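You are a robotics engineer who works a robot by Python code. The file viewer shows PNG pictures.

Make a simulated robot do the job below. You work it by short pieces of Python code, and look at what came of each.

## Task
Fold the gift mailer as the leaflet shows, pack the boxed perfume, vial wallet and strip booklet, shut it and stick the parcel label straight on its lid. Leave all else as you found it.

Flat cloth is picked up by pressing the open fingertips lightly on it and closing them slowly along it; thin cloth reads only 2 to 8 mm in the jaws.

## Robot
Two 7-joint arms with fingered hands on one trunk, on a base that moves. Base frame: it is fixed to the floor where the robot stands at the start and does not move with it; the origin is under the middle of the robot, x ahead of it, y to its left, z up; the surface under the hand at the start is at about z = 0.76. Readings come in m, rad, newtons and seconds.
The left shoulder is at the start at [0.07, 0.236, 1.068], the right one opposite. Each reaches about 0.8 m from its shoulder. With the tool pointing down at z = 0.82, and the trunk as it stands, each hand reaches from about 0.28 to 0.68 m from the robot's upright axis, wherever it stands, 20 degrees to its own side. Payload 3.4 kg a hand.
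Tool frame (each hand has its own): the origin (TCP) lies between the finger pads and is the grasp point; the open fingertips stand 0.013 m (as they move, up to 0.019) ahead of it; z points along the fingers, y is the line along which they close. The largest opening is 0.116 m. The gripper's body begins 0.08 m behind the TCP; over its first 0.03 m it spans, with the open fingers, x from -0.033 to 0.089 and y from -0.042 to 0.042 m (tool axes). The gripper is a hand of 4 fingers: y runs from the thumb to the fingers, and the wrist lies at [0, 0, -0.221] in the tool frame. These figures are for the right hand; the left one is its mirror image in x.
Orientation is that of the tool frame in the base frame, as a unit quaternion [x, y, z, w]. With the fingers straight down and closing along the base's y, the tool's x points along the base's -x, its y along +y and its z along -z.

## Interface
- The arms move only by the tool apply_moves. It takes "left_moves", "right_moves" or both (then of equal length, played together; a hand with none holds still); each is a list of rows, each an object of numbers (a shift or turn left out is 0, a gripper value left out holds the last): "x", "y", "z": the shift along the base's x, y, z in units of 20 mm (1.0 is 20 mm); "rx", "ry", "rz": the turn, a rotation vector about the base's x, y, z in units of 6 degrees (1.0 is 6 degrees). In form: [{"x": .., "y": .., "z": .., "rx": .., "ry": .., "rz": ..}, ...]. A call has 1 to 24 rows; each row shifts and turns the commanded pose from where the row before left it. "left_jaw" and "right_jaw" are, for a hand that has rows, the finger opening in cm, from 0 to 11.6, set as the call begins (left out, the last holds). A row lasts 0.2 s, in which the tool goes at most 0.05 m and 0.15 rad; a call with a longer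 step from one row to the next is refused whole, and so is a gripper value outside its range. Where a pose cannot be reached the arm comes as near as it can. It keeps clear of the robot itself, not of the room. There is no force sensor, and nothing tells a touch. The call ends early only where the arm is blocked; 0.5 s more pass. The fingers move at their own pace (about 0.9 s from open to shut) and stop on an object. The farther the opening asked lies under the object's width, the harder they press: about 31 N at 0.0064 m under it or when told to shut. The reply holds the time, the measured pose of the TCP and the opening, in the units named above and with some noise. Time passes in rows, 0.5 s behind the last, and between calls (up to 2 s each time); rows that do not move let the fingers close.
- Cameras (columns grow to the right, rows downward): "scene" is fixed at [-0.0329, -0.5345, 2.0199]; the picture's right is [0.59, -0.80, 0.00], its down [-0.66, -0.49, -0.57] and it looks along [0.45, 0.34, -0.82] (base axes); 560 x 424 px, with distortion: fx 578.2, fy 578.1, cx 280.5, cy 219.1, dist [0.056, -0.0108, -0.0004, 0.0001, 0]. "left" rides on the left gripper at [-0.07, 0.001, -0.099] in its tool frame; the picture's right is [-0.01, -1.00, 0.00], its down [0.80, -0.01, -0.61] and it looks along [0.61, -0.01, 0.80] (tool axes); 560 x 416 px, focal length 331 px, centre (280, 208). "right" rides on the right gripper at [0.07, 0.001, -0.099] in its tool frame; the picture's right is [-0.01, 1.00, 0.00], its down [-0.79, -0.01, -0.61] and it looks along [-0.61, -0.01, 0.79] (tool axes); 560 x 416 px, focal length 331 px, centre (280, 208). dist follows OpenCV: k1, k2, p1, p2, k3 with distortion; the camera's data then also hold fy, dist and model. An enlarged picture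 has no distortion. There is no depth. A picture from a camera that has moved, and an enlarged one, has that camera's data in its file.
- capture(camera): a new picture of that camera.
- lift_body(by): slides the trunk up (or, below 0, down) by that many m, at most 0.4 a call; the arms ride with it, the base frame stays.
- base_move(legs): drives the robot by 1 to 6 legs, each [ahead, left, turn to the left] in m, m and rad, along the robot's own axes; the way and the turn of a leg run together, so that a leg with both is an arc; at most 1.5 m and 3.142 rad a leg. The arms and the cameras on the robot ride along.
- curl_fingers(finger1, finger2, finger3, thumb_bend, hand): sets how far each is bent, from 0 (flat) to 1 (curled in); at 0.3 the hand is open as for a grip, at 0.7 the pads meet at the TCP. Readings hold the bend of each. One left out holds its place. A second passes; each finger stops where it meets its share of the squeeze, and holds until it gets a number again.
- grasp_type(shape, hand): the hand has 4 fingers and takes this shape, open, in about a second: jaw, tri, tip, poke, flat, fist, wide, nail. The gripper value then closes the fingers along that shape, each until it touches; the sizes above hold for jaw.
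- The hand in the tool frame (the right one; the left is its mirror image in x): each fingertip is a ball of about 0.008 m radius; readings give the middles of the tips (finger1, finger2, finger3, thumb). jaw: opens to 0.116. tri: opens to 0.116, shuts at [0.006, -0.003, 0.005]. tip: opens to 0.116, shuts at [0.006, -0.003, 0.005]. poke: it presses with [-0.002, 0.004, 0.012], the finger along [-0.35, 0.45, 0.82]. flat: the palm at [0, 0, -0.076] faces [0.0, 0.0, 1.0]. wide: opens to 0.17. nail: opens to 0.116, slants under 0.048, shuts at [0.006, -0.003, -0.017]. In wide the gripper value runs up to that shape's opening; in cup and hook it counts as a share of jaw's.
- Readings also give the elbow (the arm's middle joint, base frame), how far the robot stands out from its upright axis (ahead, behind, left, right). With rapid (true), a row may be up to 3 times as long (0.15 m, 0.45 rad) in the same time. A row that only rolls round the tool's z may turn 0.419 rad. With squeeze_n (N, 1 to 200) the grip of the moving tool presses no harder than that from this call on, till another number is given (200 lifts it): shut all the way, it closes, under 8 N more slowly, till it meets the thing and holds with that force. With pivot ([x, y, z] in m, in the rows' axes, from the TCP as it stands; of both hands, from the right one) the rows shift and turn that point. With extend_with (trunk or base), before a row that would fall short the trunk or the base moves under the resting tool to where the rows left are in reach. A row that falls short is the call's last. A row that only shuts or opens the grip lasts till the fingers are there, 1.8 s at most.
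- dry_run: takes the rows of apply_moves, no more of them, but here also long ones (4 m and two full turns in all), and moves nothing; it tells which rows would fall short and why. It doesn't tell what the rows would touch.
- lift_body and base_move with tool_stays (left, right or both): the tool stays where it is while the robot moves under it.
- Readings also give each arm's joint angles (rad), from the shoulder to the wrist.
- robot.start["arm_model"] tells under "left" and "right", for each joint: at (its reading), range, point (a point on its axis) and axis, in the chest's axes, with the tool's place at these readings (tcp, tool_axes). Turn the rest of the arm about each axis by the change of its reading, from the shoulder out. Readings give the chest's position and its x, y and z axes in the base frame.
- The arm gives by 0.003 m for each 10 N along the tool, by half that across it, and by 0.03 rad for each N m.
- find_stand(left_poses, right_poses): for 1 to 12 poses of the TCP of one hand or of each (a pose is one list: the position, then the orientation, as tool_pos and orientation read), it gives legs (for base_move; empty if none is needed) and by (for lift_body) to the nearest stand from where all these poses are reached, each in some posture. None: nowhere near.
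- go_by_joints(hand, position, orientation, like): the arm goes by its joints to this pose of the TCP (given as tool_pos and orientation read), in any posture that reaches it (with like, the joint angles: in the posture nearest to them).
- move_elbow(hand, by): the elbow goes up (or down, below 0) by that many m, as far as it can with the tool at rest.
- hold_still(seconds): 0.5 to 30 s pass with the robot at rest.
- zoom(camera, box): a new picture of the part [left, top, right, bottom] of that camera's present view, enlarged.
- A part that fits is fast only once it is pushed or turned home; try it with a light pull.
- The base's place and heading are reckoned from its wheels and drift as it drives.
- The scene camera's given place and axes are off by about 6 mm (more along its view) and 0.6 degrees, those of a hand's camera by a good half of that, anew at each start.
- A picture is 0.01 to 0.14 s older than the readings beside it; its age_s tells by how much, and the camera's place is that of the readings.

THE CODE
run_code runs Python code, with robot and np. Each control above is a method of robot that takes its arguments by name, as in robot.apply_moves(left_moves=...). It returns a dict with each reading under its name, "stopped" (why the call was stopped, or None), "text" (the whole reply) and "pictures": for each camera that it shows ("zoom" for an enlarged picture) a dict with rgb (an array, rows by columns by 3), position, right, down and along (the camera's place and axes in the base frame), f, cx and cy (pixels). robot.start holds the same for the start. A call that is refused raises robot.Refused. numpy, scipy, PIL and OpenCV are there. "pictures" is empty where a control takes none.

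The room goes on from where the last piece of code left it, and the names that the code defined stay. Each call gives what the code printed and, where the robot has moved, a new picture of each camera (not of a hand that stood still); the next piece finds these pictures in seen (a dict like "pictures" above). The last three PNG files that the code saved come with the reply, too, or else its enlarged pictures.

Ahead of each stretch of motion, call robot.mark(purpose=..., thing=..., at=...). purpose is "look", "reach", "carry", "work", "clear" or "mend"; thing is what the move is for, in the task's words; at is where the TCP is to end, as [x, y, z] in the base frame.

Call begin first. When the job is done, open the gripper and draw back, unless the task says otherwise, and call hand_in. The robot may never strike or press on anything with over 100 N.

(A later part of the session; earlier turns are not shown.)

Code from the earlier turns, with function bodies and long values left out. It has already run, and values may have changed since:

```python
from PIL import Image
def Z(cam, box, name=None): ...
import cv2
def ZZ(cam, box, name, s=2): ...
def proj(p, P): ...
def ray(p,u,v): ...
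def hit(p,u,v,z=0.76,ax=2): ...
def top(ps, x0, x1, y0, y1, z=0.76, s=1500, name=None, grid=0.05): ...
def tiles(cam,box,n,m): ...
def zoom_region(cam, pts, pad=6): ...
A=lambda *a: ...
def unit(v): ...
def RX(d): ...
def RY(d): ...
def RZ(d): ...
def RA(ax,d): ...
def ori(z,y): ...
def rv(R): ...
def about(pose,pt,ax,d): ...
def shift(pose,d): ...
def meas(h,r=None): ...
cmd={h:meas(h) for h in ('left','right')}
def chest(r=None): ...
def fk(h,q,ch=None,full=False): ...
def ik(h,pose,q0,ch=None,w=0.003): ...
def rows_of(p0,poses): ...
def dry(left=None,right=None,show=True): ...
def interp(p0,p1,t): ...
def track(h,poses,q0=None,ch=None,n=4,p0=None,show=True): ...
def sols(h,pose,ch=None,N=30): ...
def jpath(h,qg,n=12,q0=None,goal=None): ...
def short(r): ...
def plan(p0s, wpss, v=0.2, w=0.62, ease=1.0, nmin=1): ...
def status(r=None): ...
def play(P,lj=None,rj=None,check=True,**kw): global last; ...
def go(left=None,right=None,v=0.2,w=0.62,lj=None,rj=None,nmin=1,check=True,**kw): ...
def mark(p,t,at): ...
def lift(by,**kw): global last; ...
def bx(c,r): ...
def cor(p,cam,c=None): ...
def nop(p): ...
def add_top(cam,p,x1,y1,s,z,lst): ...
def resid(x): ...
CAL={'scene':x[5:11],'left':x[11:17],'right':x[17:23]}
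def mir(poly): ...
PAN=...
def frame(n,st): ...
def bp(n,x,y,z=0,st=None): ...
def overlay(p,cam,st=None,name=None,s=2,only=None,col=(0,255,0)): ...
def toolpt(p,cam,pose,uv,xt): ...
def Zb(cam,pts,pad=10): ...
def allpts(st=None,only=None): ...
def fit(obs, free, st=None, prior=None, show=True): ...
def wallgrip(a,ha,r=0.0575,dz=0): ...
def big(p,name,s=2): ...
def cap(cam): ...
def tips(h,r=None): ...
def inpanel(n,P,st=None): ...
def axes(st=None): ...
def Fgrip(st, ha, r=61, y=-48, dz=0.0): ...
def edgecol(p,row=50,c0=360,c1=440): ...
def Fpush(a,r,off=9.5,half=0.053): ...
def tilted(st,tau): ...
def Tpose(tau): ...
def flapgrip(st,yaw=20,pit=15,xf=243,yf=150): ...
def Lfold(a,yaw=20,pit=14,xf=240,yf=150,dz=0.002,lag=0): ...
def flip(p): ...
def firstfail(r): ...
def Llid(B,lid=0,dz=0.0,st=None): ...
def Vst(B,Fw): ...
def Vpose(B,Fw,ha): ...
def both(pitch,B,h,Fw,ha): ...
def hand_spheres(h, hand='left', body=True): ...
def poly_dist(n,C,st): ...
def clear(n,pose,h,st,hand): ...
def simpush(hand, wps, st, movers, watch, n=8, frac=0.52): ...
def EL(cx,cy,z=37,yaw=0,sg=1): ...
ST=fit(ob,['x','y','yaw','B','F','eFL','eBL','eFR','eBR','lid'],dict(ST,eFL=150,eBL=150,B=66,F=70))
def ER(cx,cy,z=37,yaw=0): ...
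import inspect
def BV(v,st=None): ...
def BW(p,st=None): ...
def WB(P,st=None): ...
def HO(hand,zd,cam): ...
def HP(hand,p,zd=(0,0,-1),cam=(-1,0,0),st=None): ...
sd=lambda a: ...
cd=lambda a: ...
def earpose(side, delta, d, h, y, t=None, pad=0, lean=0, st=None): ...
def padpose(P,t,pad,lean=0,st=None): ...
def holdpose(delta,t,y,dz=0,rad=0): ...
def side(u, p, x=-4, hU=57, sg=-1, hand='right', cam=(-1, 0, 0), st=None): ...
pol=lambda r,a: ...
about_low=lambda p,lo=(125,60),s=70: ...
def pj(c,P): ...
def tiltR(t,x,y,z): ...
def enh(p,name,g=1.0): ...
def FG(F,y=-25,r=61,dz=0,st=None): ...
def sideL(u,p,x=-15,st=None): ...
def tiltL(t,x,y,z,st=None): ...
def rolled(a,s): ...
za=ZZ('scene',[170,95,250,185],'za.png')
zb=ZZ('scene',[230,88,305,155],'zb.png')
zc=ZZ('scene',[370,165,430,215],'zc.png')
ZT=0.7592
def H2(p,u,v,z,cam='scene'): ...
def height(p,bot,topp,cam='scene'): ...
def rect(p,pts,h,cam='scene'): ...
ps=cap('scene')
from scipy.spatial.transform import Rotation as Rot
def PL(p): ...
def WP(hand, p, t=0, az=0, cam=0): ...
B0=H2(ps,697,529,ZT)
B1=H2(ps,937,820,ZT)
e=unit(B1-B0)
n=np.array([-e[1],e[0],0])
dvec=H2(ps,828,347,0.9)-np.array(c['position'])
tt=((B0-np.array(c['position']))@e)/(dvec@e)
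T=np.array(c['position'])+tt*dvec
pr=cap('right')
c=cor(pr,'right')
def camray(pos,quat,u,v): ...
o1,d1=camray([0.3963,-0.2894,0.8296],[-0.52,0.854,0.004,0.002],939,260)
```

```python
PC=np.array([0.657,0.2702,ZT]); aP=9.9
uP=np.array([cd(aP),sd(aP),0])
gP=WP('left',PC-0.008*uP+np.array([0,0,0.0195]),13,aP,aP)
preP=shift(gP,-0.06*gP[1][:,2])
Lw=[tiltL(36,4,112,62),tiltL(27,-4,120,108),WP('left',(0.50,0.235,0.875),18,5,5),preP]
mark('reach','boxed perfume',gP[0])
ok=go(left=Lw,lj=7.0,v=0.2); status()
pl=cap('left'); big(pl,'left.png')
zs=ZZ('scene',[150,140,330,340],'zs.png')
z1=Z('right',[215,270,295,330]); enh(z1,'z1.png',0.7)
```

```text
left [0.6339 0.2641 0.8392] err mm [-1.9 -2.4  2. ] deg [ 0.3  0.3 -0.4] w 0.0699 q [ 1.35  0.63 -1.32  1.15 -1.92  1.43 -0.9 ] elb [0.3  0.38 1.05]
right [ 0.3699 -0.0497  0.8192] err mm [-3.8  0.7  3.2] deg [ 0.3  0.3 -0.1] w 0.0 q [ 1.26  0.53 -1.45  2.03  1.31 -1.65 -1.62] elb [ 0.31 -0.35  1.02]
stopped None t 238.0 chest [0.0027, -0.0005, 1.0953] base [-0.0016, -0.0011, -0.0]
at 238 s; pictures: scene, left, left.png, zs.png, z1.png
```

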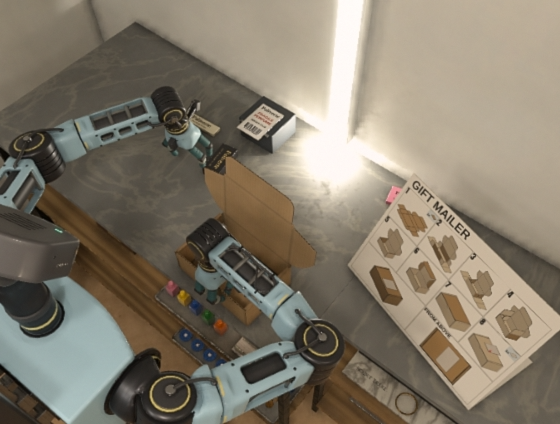

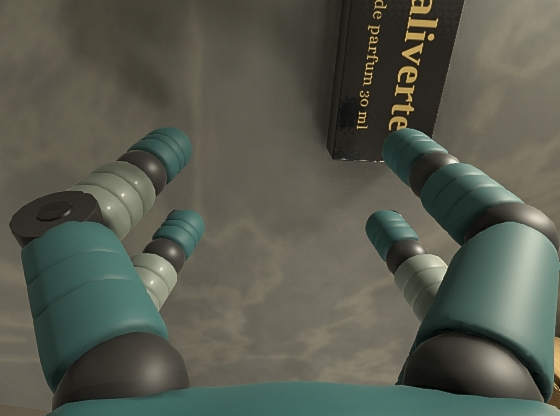

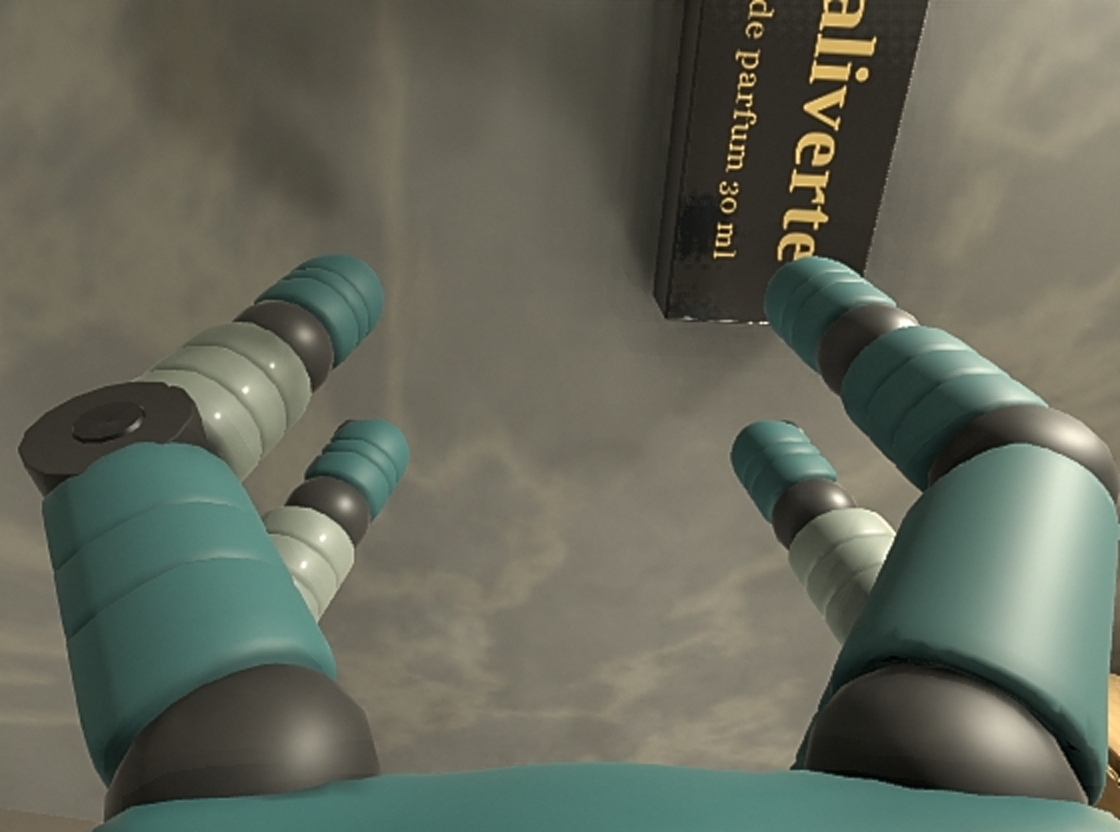

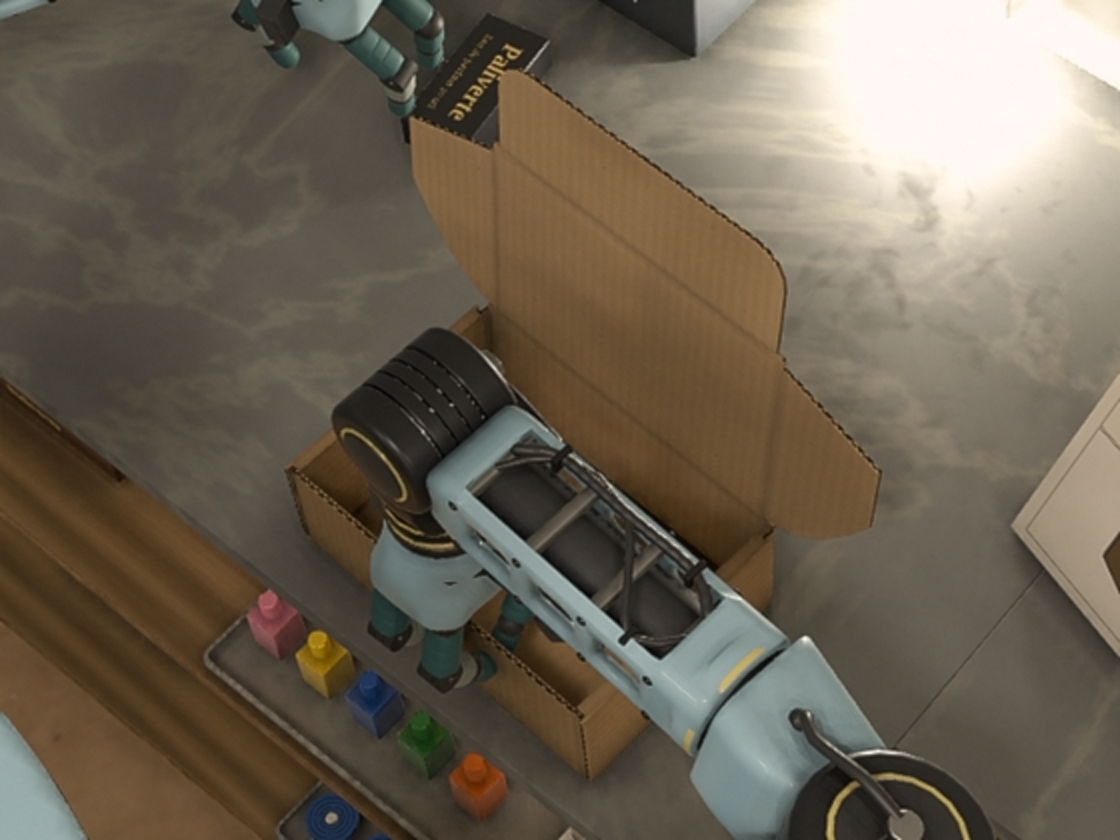

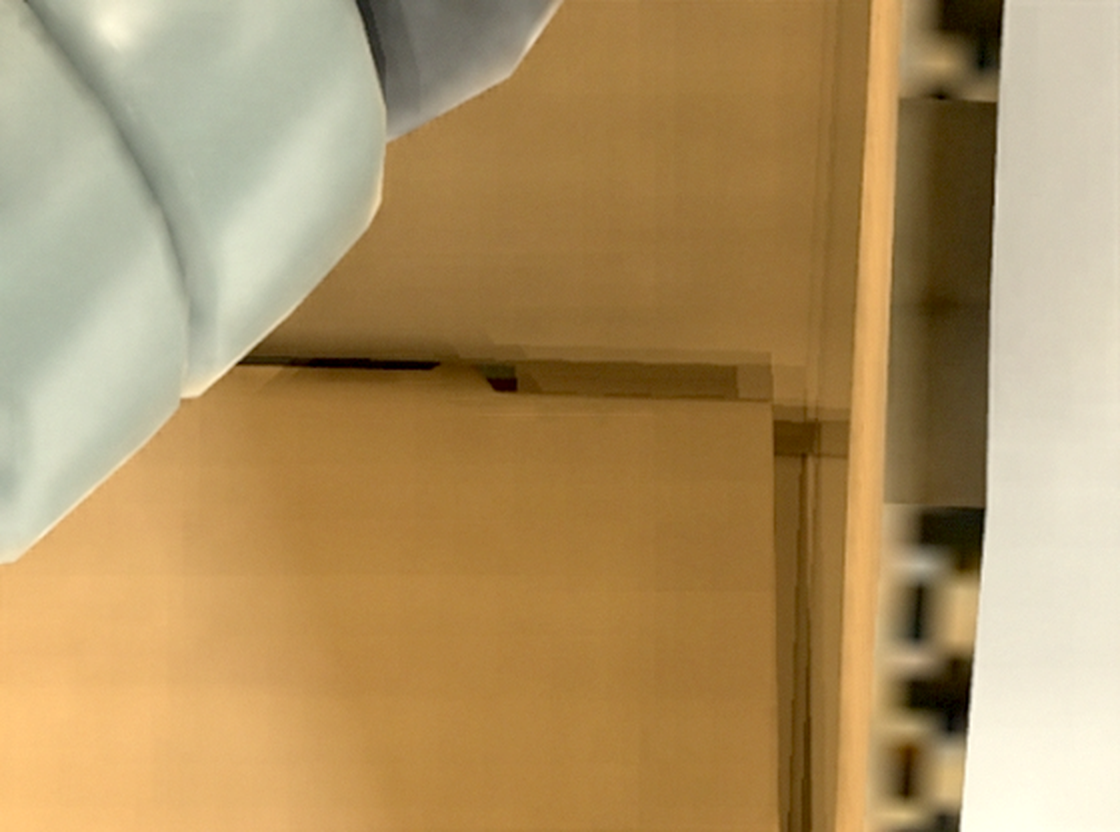

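```python
import inspect
status()
ps=cap('scene'); pl=cap('left'); pr=cap('right')
big(ps,'ps.png'); big(pl,'pl.png'); big(pr,'pr.png')
```

```text
left [0.6339 0.2641 0.8392] err mm [-1.9 -2.4  2. ] deg [ 0.3  0.3 -0.4] w 0.0699 q [ 1.35  0.63 -1.32  1.15 -1.92  1.43 -0.9 ] elb [0.3  0.38 1.05]
right [ 0.3699 -0.0497  0.8192] err mm [-3.8  0.7  3.2] deg [ 0.3  0.3 -0.1] w 0.0 q [ 1.26  0.53 -1.45  2.03  1.31 -1.65 -1.62] elb [ 0.31 -0.35  1.02]
stopped None t 238.0 chest [0.0027, -0.0005, 1.0953] base [-0.0016, -0.0011, -0.0]
at 238 s; pictures: ps.png, pl.png, pr.png
```

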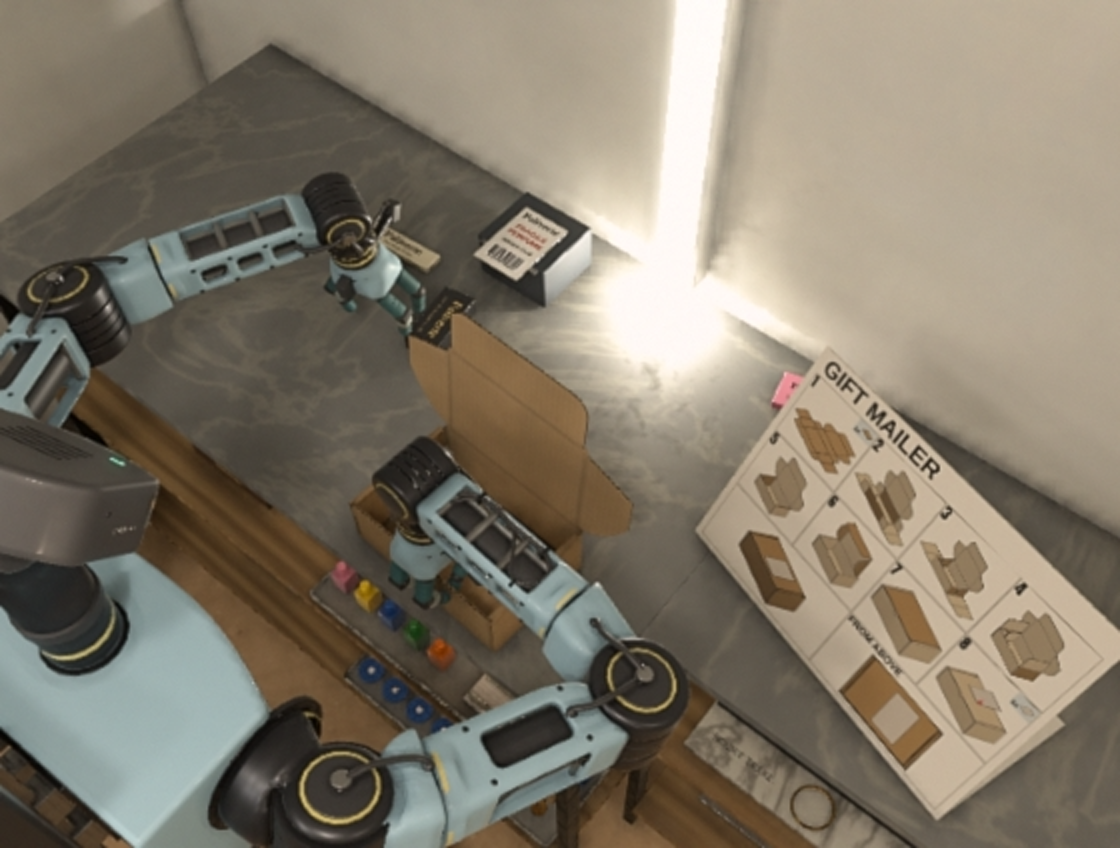

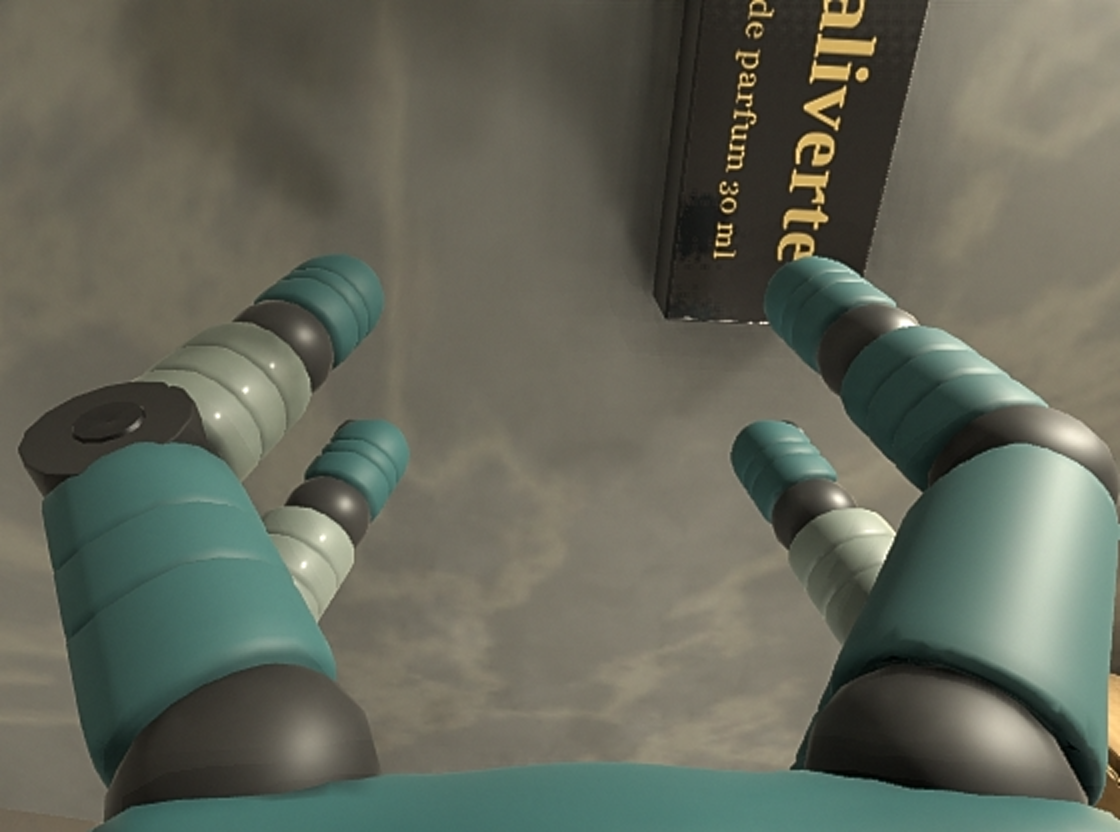

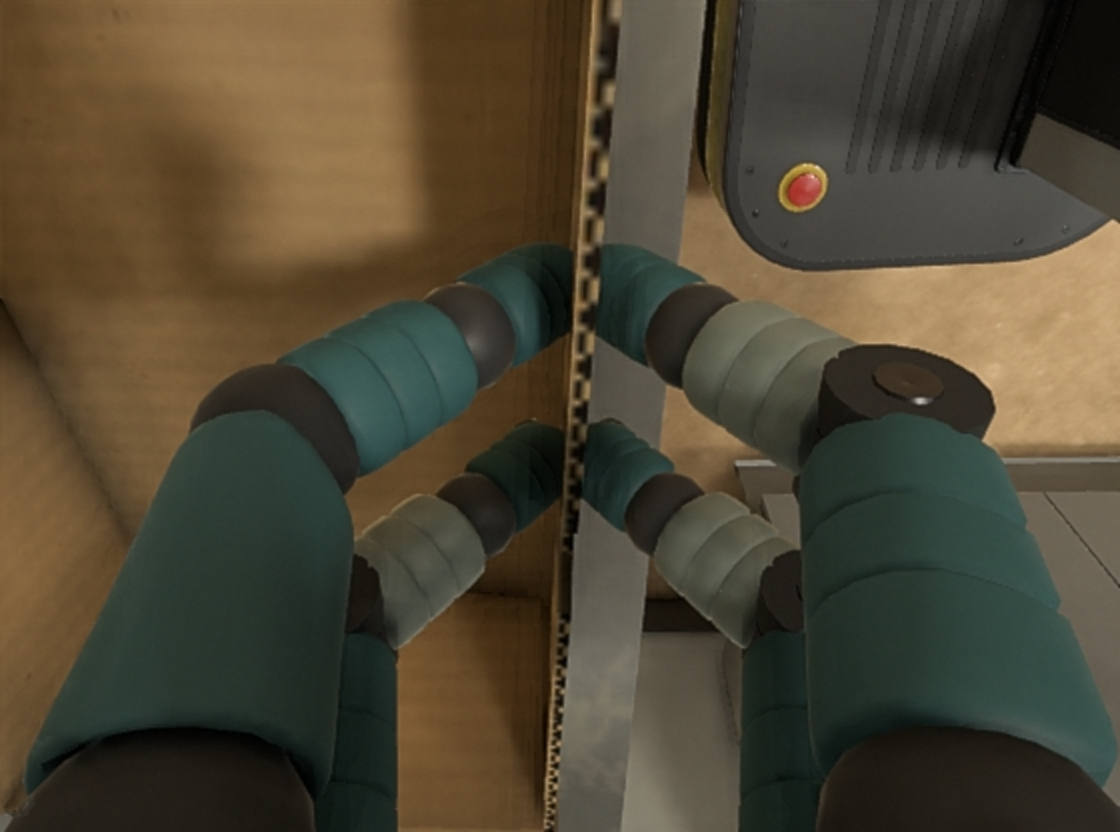

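```python
zt=ZT+0.0245
print('left cam near-left top corner',H2(pl,666,319,zt,'left').round(4), 'left edge far',H2(pl,703,0,zt,'left').round(4))
print('right edge',H2(pl,864,272,zt,'left').round(4),H2(pl,930,0,zt,'left').round(4))
print('bottom corner',H2(pl,654,293,ZT,'left').round(4),H2(pl,685,0,ZT,'left').round(4))
print('scene',H2(ps,447,289,zt).round(4),H2(ps,476,299,zt).round(4))
p0=robot.start['pictures']['scene']
print(H2(p0,447,289,zt).round(4))
a=cv2.resize(p0['rgb'][80:200,160:320],None,fx=6,fy=6,interpolation=cv2.INTER_CUBIC)
b=cv2.resize(ps['rgb'][80:200,160:320],None,fx=6,fy=6,interpolation=cv2.INTER_CUBIC)
Image.fromarray(np.vstack([a,b])).save('cmp.png')
print({k:(np.round(v,3) if k!='rgb' and v is not None and not isinstance(v,str) else None) for k,v in za.items()})
print(CAL)
```

```text
left cam near-left top corner [0.6395 0.2402 0.7837] left edge far [0.7106 0.2494 0.7837]
right edge [0.6603 0.1933 0.7837] [0.7193 0.2006 0.7837]
bottom corner [0.6403 0.2403 0.7592] [0.7138 0.2499 0.7592]
scene [0.7417 0.2479 0.7837] [0.7518 0.2034 0.7837]
[0.7417 0.2479 0.7837]
{'position': array([-0.033, -0.534,  2.02 ]), 'right': array([ 0.595, -0.804,  0.   ]), 'down': array([-0.663, -0.49 , -0.566]), 'along': array([ 0.455,  0.337, -0.824]), 'f': np.float64(2704.7), 'cx': np.float64(609.0), 'cy': np.float64(578.9), 'age_s': np.float64(0.079), 'rgb': None}
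{'scene': array([-0.006 , -0.0014, -0.0032, -0.0038,  0.0033, -0.0047]), 'left': array([ 0.0005,  0.0051,  0.0038, -0.0044, -0.0018, -0.0038]), 'right': array([-0.0034,  0.0031,  0.0035, -0.0024, -0.0003,  0.0008])}
at 238 s; pictures: cmp.png
```

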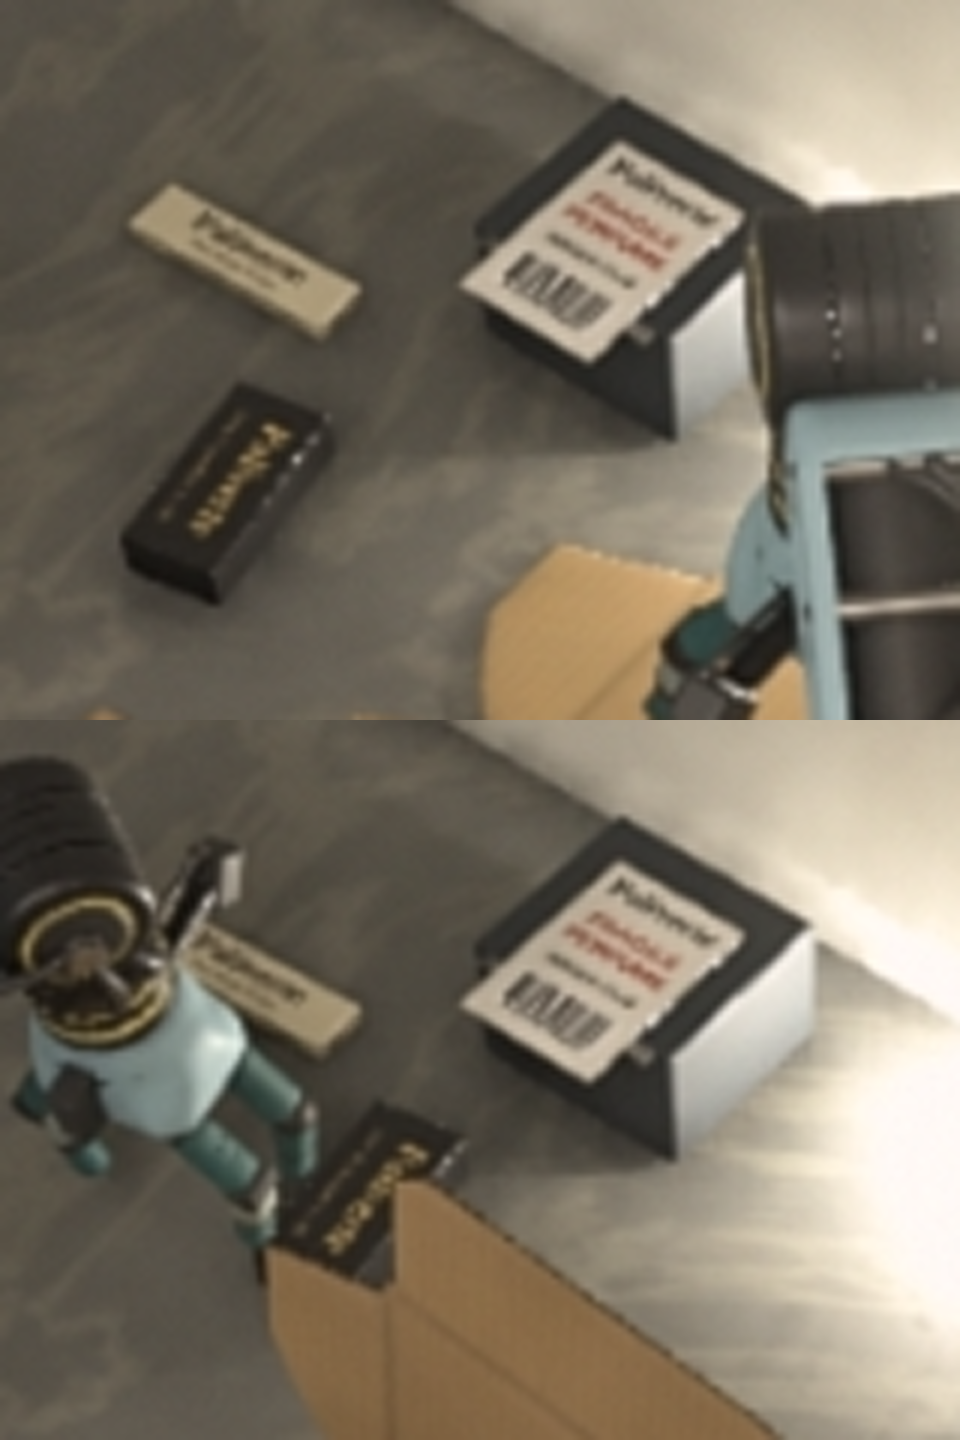

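```python
names=[k for k,v in globals().items() if isinstance(v,dict) and 'rgb' in v and 'position' in v and abs(v['position'][2]-2.02)<0.02]
Pold=np.array([0.657,0.270,ZT+.0245]); Pnew=np.array([0.695,0.222,ZT+.0245])
tiles=[]
for k in names:
    p=globals()[k]; c=cor(p,'scene')
    uv=proj(c,(Pold+Pnew)/2); h,w=p['rgb'].shape[:2]
    if 0<uv[0]<w and 0<uv[1]<h:
        s=578.2/p['f']*3
        M=np.array([[s,0,120-s*uv[0]],[0,s,100-s*uv[1]]])
        t=cv2.warpAffine(p['rgb'],M,(240,200)); 
        for P,col in((Pold,(0,255,0)),(Pnew,(255,0,0))):
            q=M@np.r_[proj(c,P),1]; cv2.circle(t,(int(q[0]),int(q[1])),3,col,1)
        cv2.putText(t,k,(5,15),0,0.5,(255,255,255),1); tiles.append(t)
print(len(tiles))
while len(tiles)%5: tiles.append(np.zeros_like(tiles[0]))
Image.fromarray(np.vstack([np.hstack(tiles[i:i+5]) for i in range(0,len(tiles),5)])).save('hist.png')
```

```text
4
at 238 s; pictures: hist.png
```

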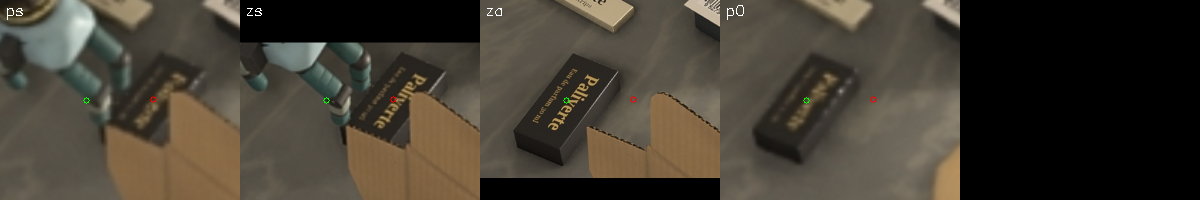

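```python
z1=ZZ('scene',[165,135,335,263],'z1.png')
z2=ZZ('scene',[160,215,310,329],'z2.png')
print(z1['rgb'].shape, PAN['dL'][3], PAN['tuck'][3], PAN['lid'][3], PAN['dR'][3],PAN['F'][3],PAN['B'][3])
```

```text
(420, 560, 3) [(156.8, 105.4), (161, 122), (171.6, 139), (195, 159.5), (218.5, 174.9), (269, 174.9), (293.5, 105.4)] [(301, 100.8), (351, 100.8), (366, 94), (373.4, 79), (373.4, -79), (366, -94), (351, -100.8), (301, -100.8)] [(154.1, 105.4), (301, 105.4), (301, -105.4), (154.1, -105.4)] [(156.8, -105.4), (161, -122), (171.6, -139), (195, -159.5), (218.5, -174.9), (269, -174.9), (293.5, -105.4)] [(-75, 113.3), (-153.4, 113.3), (-153.4, 12), (-142.5, 0), (-153.4, -12), (-153.4, -113.3), (-75, -113.3)] [(75, 113.3), (154.1, 113.3), (154.1, -113.3), (75, -113.3)]
at 238 s; pictures: z1.png, z2.png
```

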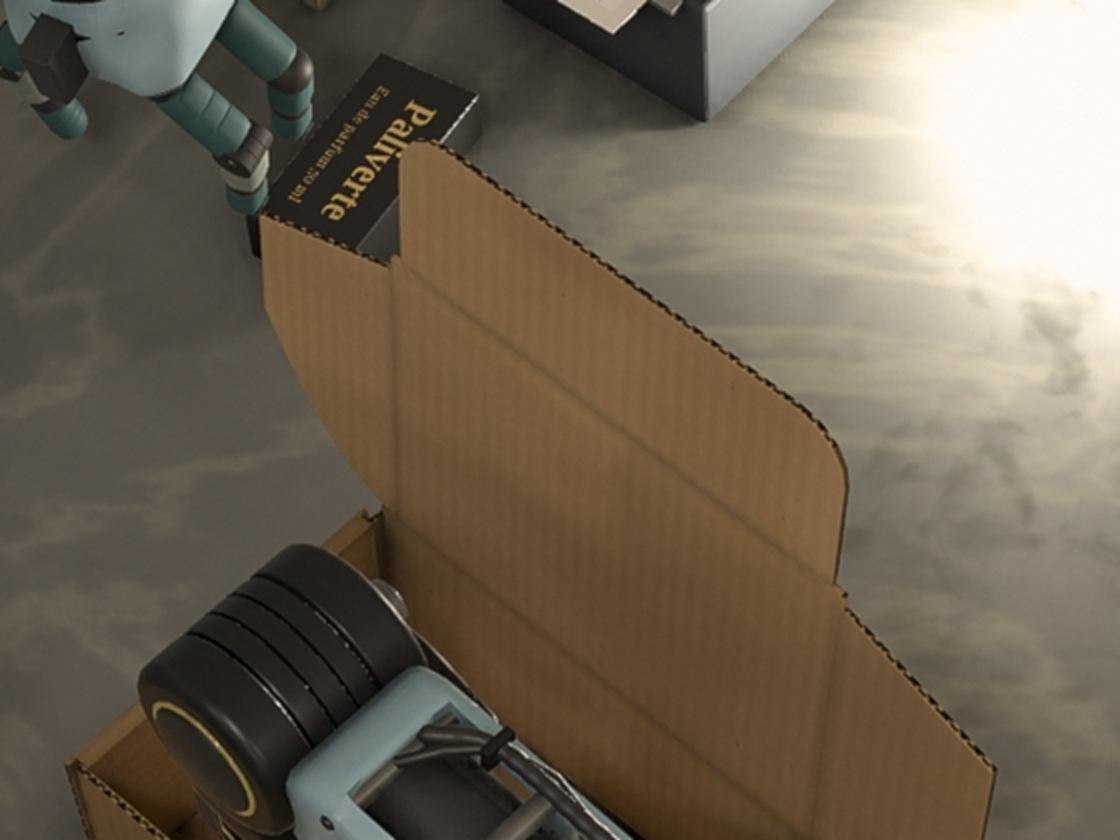

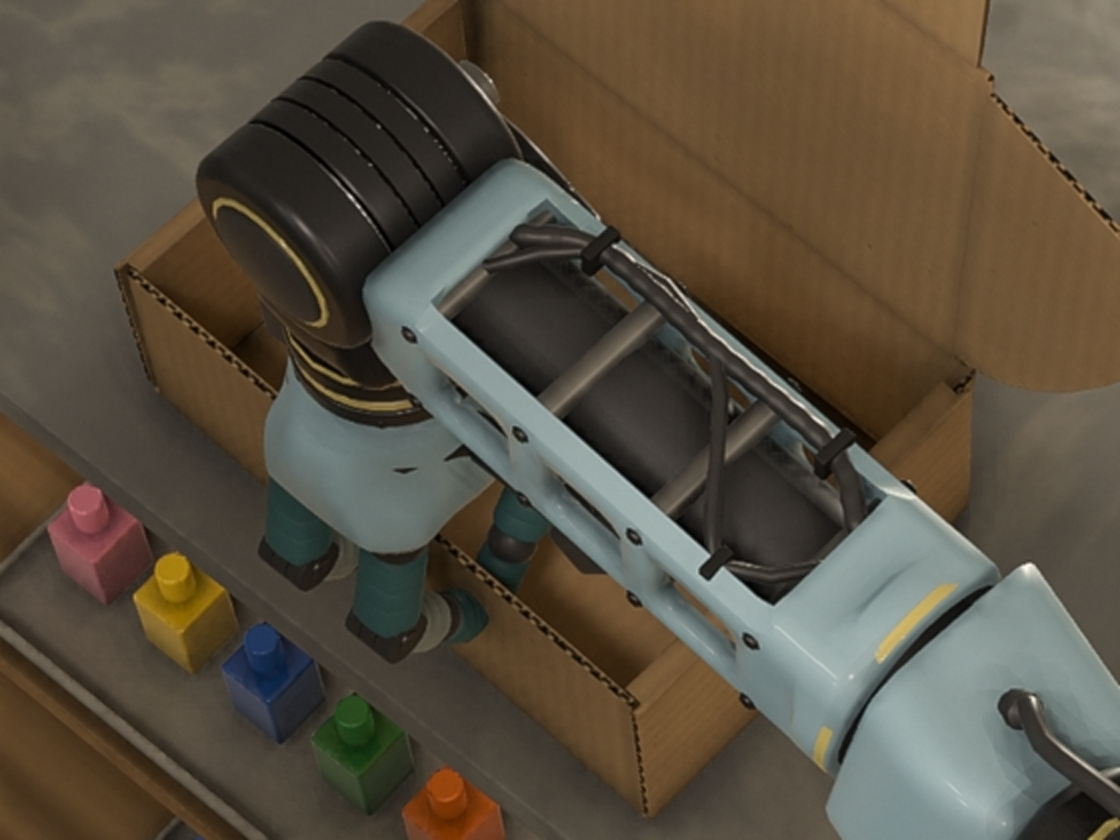

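```python
obs=[(z1,'scene',2,[(262,213,'dL',269,174.9),(265,305,'dL',218.5,174.9),(392,264,'dL',293.5,105.4),(397,257,'lid',301,105.4),(845,593,'lid',301,-105.4),(996,768,'dR',269,-174.9),(500,194,'tuck',373.4,79,373.4,-79),(750,366,'tuck',373.4,79,373.4,-79),(367,513,'B',154.1,113.3)]),
     (z2,'scene',2,[(130,268,'F',-153.4,113.3),(636,706,'F',-153.4,-113.3),(645,815,'F',-75,-113.3),(157,391,'F',-75,113.3),(972,372,'B',154.1,-113.3)])]
S1=fit(obs,['x','y','yaw','F','B','lid','dL','dR','tuck'])
overlay(z1,'scene',S1,'o1.png',only=['base','F','B','lid','tuck','dL','dR'])
for n,x,y in (('dL',269,174.9),('dL',218.5,174.9),('tuck',373.4,79),('lid',301,105.4),('B',154.1,113.3)): print(n,bp(n,x,y,0,S1).round(3))
PC=np.array([0.6947,0.2226]); az=7.3
for t in (13,16):
    g=WP('left',[PC[0]-0.012*cd(az),PC[1]-0.012*sd(az),ZT+0.0195+(t-13)*0.0003],t,az,az)
    pre=(g[0]-g[1][:,2]*0.045,g[1])
    dry(left=[pre,g]); track('left',[pre,g])
```

```text
{'x': (0.4429, 0.0009), 'y': (-0.0339, 0.0005), 'yaw': (-5.2, 0.2), 'F': (91.5, 1.1), 'B': (87.2, 1.6), 'lid': (-4.1, 2.3), 'dL': (-2.1, 1.3), 'dR': (-0.1, 1.6), 'tuck': (2.4, 1.8)}
res mm [0.6 0.4 1.7 1.7 1.1 0.5 1.1 1.1 3.3 1.2 1.5 1.3 1.5 2.1]
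dL [0.553 0.131 0.953]
dL [0.547 0.132 0.903]
tuck [0.552 0.035 1.057]
lid [0.548 0.062 0.985]
B [0.532 0.071 0.839]
every row is in reach
left fingertips at the last pose, as now bent (base frame): [[0.697, 0.265, 0.778], [0.66, 0.261, 0.769], [0.67, 0.176, 0.769], [0.707, 0.181, 0.777]]
[0.6728 0.2198 0.8225] q [ 1.38  0.35 -1.34  0.76 -1.93  1.35 -1.04] err 0.000 elbow [0.33 0.3  1.05]
[0.6828 0.2211 0.7787] q [ 1.33  0.22 -1.34  0.5  -1.93  1.24 -1.15] err 0.000 elbow [0.34 0.27 1.04]
every row is in reach
left fingertips at the last pose, as now bent (base frame): [[0.697, 0.265, 0.779], [0.66, 0.261, 0.769], [0.671, 0.176, 0.769], [0.707, 0.181, 0.779]]
[0.6705 0.2195 0.8229] q [ 1.36  0.42 -1.35  0.9  -1.96  1.33 -0.96] err 0.000 elbow [0.33 0.32 1.05]
[0.6828 0.2211 0.7796] q [ 1.31  0.32 -1.36  0.69 -1.97  1.22 -1.05] err 0.000 elbow [0.33 0.29 1.03]
at 238 s; pictures: scene, o1.png
```

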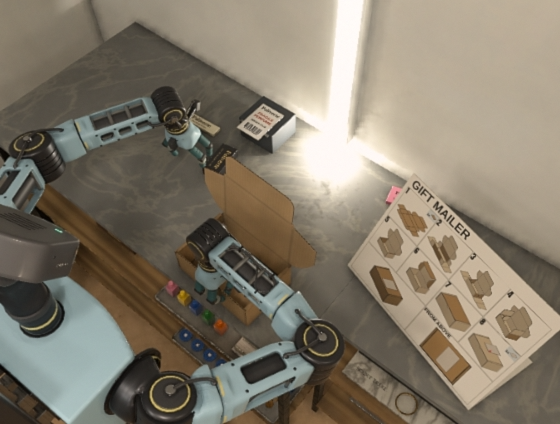

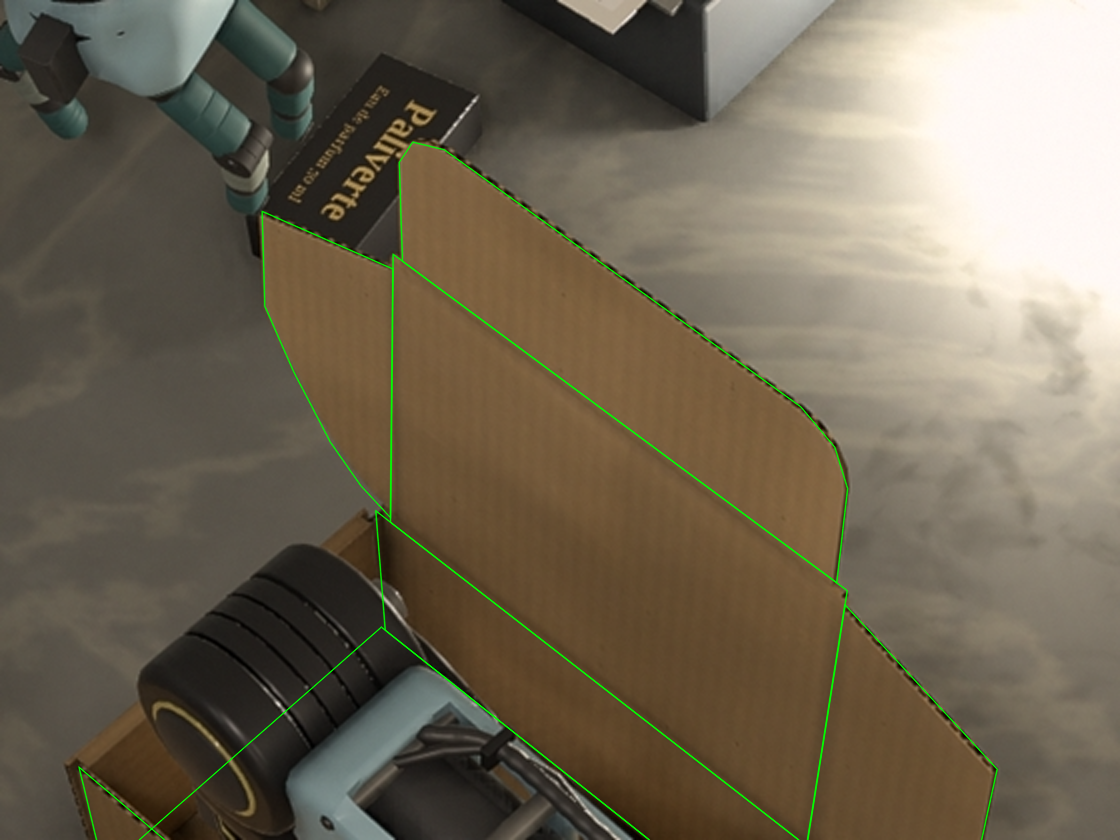

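```python
ST.update({k:S1[k] for k in ('x','y','yaw','F','B','lid')}); ST.update(oL=89,sL=76,iL=104,eFL=91,eBL=91)
gP=WP('left',[PC[0]-0.012*cd(az),PC[1]-0.012*sd(az),ZT+0.0200],16,az,az)
preP=(gP[0]-gP[1][:,2]*0.040,gP[1])
mark('reach','boxed perfume',gP[0])
go(left=[preP],v=0.15,lj=7.2); status()
pl=cap('left'); 
im=cv2.resize(pl['rgb'],None,fx=2,fy=2,interpolation=cv2.INTER_CUBIC).copy(); c=cor(pl,'left')
ex=np.array([cd(az),sd(az),0]); ey=np.array([-sd(az),cd(az),0])
Q=[np.r_[PC,ZT+.0245]+a*0.0525*ex+b*0.0245*ey for a,b in((1,1),(1,-1),(-1,-1),(-1,1))]
cv2.polylines(im,[np.array([pj(c,q) for q in Q]).astype(np.int32)],True,(0,255,0),1)
Image.fromarray(im).save('pl.png')
```

```text
left [0.6711 0.2189 0.8149] err mm [-0.8 -0.8 -2.8] deg [ 0.1  0.2 -0.1] w 0.0727 q [ 1.35  0.42 -1.35  0.9  -1.97  1.32 -0.96] elb [0.33 0.32 1.05]
right [ 0.3699 -0.0496  0.8192] err mm [-3.8  0.8  3.2] deg [ 0.4  0.2 -0.1] w 0.0 q [ 1.26  0.53 -1.45  2.03  1.31 -1.65 -1.62] elb [ 0.31 -0.35  1.02]
stopped None t 240.0 chest [0.0028, -0.0006, 1.0953] base [-0.0016, -0.0011, -0.0]
at 240 s; pictures: scene, left, pl.png
```

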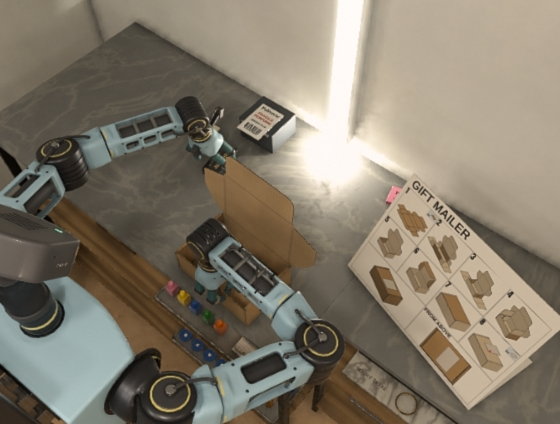

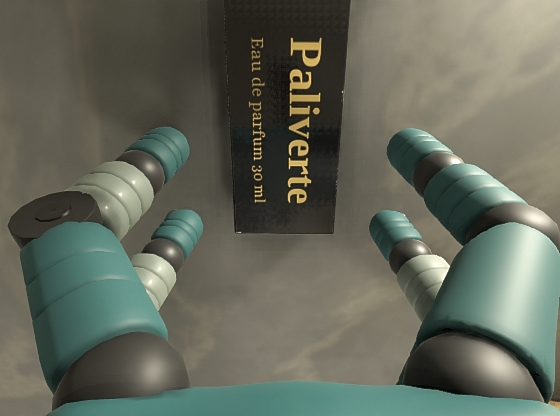

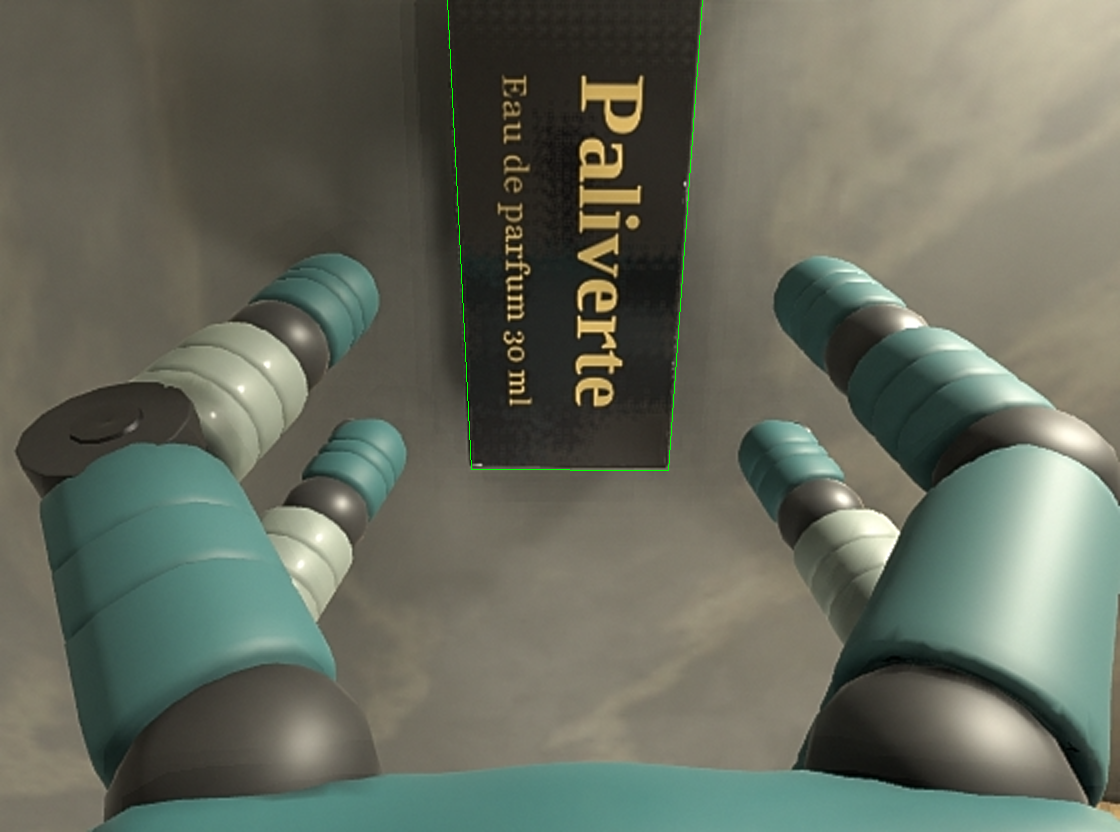

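```python
gP=shift(gP,[0.0005,0.0005,0.0022])
go(left=[gP],v=0.1); status(); print(tips('left').round(4))
go(left=[gP],lj=0,nmin=3,squeeze_n=22); status(); print(tips('left').round(4))
```

```text
left [0.6831 0.2207 0.7793] err mm [-0.2 -0.9 -2.1] deg [ 0.1  0.3 -0.1] w 0.0727 q [ 1.31  0.32 -1.36  0.71 -1.97  1.23 -1.04] elb [0.33 0.3  1.03]
right [ 0.3699 -0.0496  0.8192] err mm [-3.8  0.8  3.2] deg [ 0.4  0.2 -0.1] w 0.0 q [ 1.26  0.53 -1.45  2.03  1.31 -1.65 -1.62] elb [ 0.31 -0.35  1.02]
stopped None t 241.1 chest [0.0029, -0.0006, 1.0953] base [-0.0016, -0.0011, -0.0]
Traceback (most recent call last):
  File "code134", line 2, in <module>
    go(left=[gP],v=0.1); status(); print(tips('left').round(4))
                                         ^^^^^^^^^^^^^^^^^^
AttributeError: 'list' object has no attribute 'round'. Did you mean: 'count'?
at 241 s; pictures: scene, left
```

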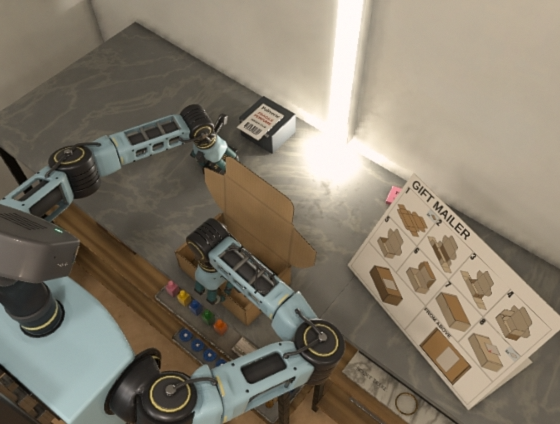

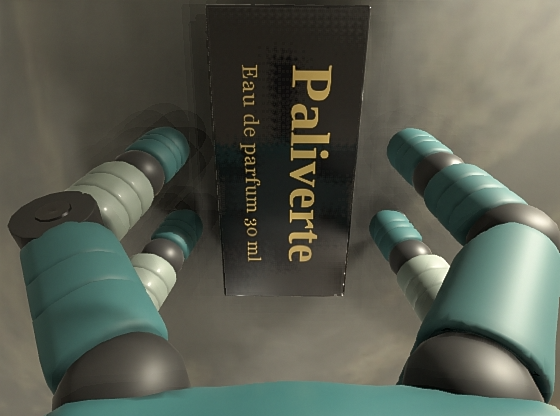

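```python
go(left=[gP],lj=0,nmin=3,squeeze_n=22); status(); print(np.round(tips('left'),4))
```

```text
left [0.6833 0.2206 0.779 ] err mm [ 0.  -1.  -2.4] deg [ 0.2  0.4 -0.1] w 0.0443 q [ 1.31  0.32 -1.36  0.71 -1.97  1.23 -1.04] elb [0.33 0.3  1.03]
right [ 0.3699 -0.0496  0.8192] err mm [-3.8  0.8  3.2] deg [ 0.4  0.2 -0.1] w 0.0 q [ 1.26  0.53 -1.45  2.03  1.31 -1.65 -1.62] elb [ 0.31 -0.35  1.02]
stopped None t 243.1 chest [0.003, -0.0006, 1.0953] base [-0.0016, -0.0011, -0.0]
[[0.699  0.2529 0.7797]
 [0.6625 0.2484 0.7703]
 [0.67   0.189  0.7702]
 [0.7054 0.1941 0.7798]]
at 243 s; pictures: scene, left
```

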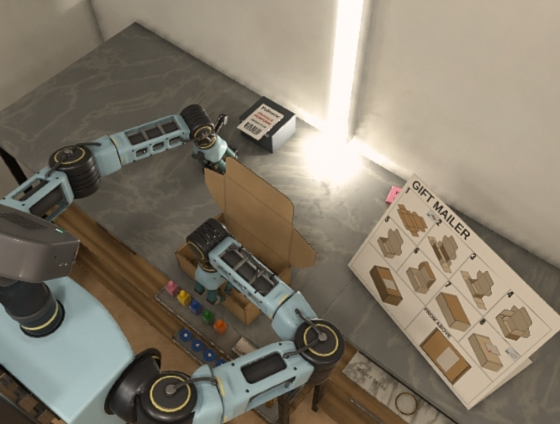

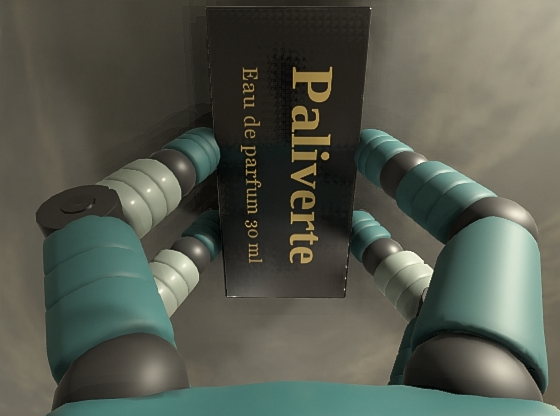

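```python
mR=meas('right'); print('R in box',WB(mR[0]).round(1),'R yaw',np.degrees(np.arctan2(mR[1][1,1],mR[1][0,1])))
pB=np.array([ST['x'],ST['y'],0]); tgt=np.array([0.445,0.045,0])
r0=(mR[0]+np.array([0,0,-0.0005]),cmd['right'][1])
def slide(f):
    p=about(r0,pB,[0,0,1],4.6*f); return shift(p,(tgt-pB)*f)
L=[WP('left',[0.672,0.232,0.835],16,6,6),WP('left',[0.57,0.275,0.885],16,3,3),WP('left',[0.46,0.275,0.895],16,0,0),WP('left',[0.425,0.23,0.895],16,0,0)]
R=[r0,slide(0.05),slide(0.65),slide(1.0)]
dry(left=L,right=R); track('left',L); track('right',R);
```

```text
R in box [-71.3 -22.3  58.7] R yaw 177.2443106499852
every row is in reach
left fingertips at the last pose, as now bent (base frame): [[0.444, 0.259, 0.896], [0.408, 0.259, 0.885], [0.407, 0.199, 0.885], [0.444, 0.2, 0.896]]
right fingertips at the last pose, as now bent (base frame): [[0.363, 0.005, 0.814], [0.364, 0.043, 0.815], [0.376, 0.043, 0.816], [0.375, 0.005, 0.815]]
[0.672 0.232 0.835] q [ 1.38  0.45 -1.34  0.91 -1.95  1.34 -1.01] err 0.000 elbow [0.32 0.33 1.05]
[0.57  0.275 0.885] q [ 1.36  0.92 -1.29  1.62 -1.88  1.48 -0.85] err 0.000 elbow [0.25 0.44 1.06]
[0.46  0.275 0.895] q [ 1.32  1.25 -1.26  2.13 -1.81  1.49 -0.71] err 0.000 elbow [0.18 0.49 1.08]
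[0.425 0.23  0.895] q [ 1.32  1.2  -1.26  2.28 -1.83  1.55 -0.52] err 0.000 elbow [0.19 0.48 1.07]
[ 0.3699 -0.0496  0.8187] q [ 1.27  0.52 -1.45  2.02  1.31 -1.65 -1.62] err 0.000 elbow [ 0.31 -0.35  1.02]
[ 0.3701 -0.0459  0.8187] q [ 1.27  0.51 -1.46  2.01  1.31 -1.65 -1.62] err 0.000 elbow [ 0.31 -0.35  1.02]
[ 0.3722 -0.0021  0.8187] q [ 1.28  0.35 -1.47  1.89  1.3  -1.66 -1.63] err 0.000 elbow [ 0.33 -0.3   1.02]
[0.3735 0.0235 0.8187] q [ 1.29  0.25 -1.48  1.81  1.3  -1.66 -1.65] err 0.000 elbow [ 0.33 -0.28  1.02]
at 243 s; pictures: scene
```

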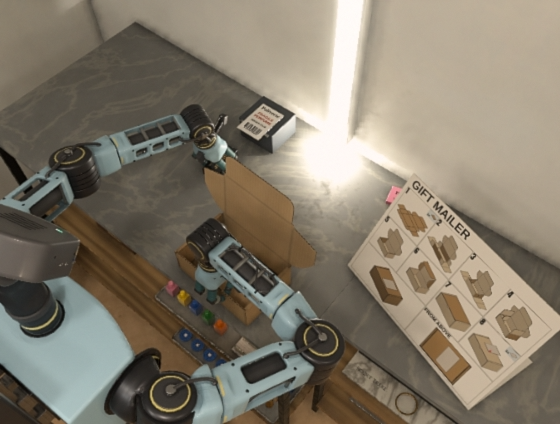

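```python
mark('carry','boxed perfume',L[-1][0])
go(left=L,right=R,v=[0.12,0.2,0.2,0.12]); status()
z1=ZZ('scene',[130,120,330,271],'z1.png')
```

```text
left [0.4252 0.2283 0.8938] err mm [ 0.2 -1.7 -1.2] deg [0.  0.3 0. ] w 0.0443 q [ 1.31  1.19 -1.26  2.28 -1.84  1.55 -0.5 ] elb [0.2  0.48 1.08]
right [0.3717 0.0237 0.8196] err mm [-1.8  0.2  0.9] deg [ 0.3  0.3 -0. ] w 0.0 q [ 1.28  0.27 -1.47  1.83  1.3  -1.66 -1.64] elb [ 0.33 -0.28  1.02]
stopped None t 246.8 chest [0.0031, 0.0009, 1.0982] base [-0.0016, -0.0011, -0.0]
at 247 s; pictures: scene, right, left, z1.png
```

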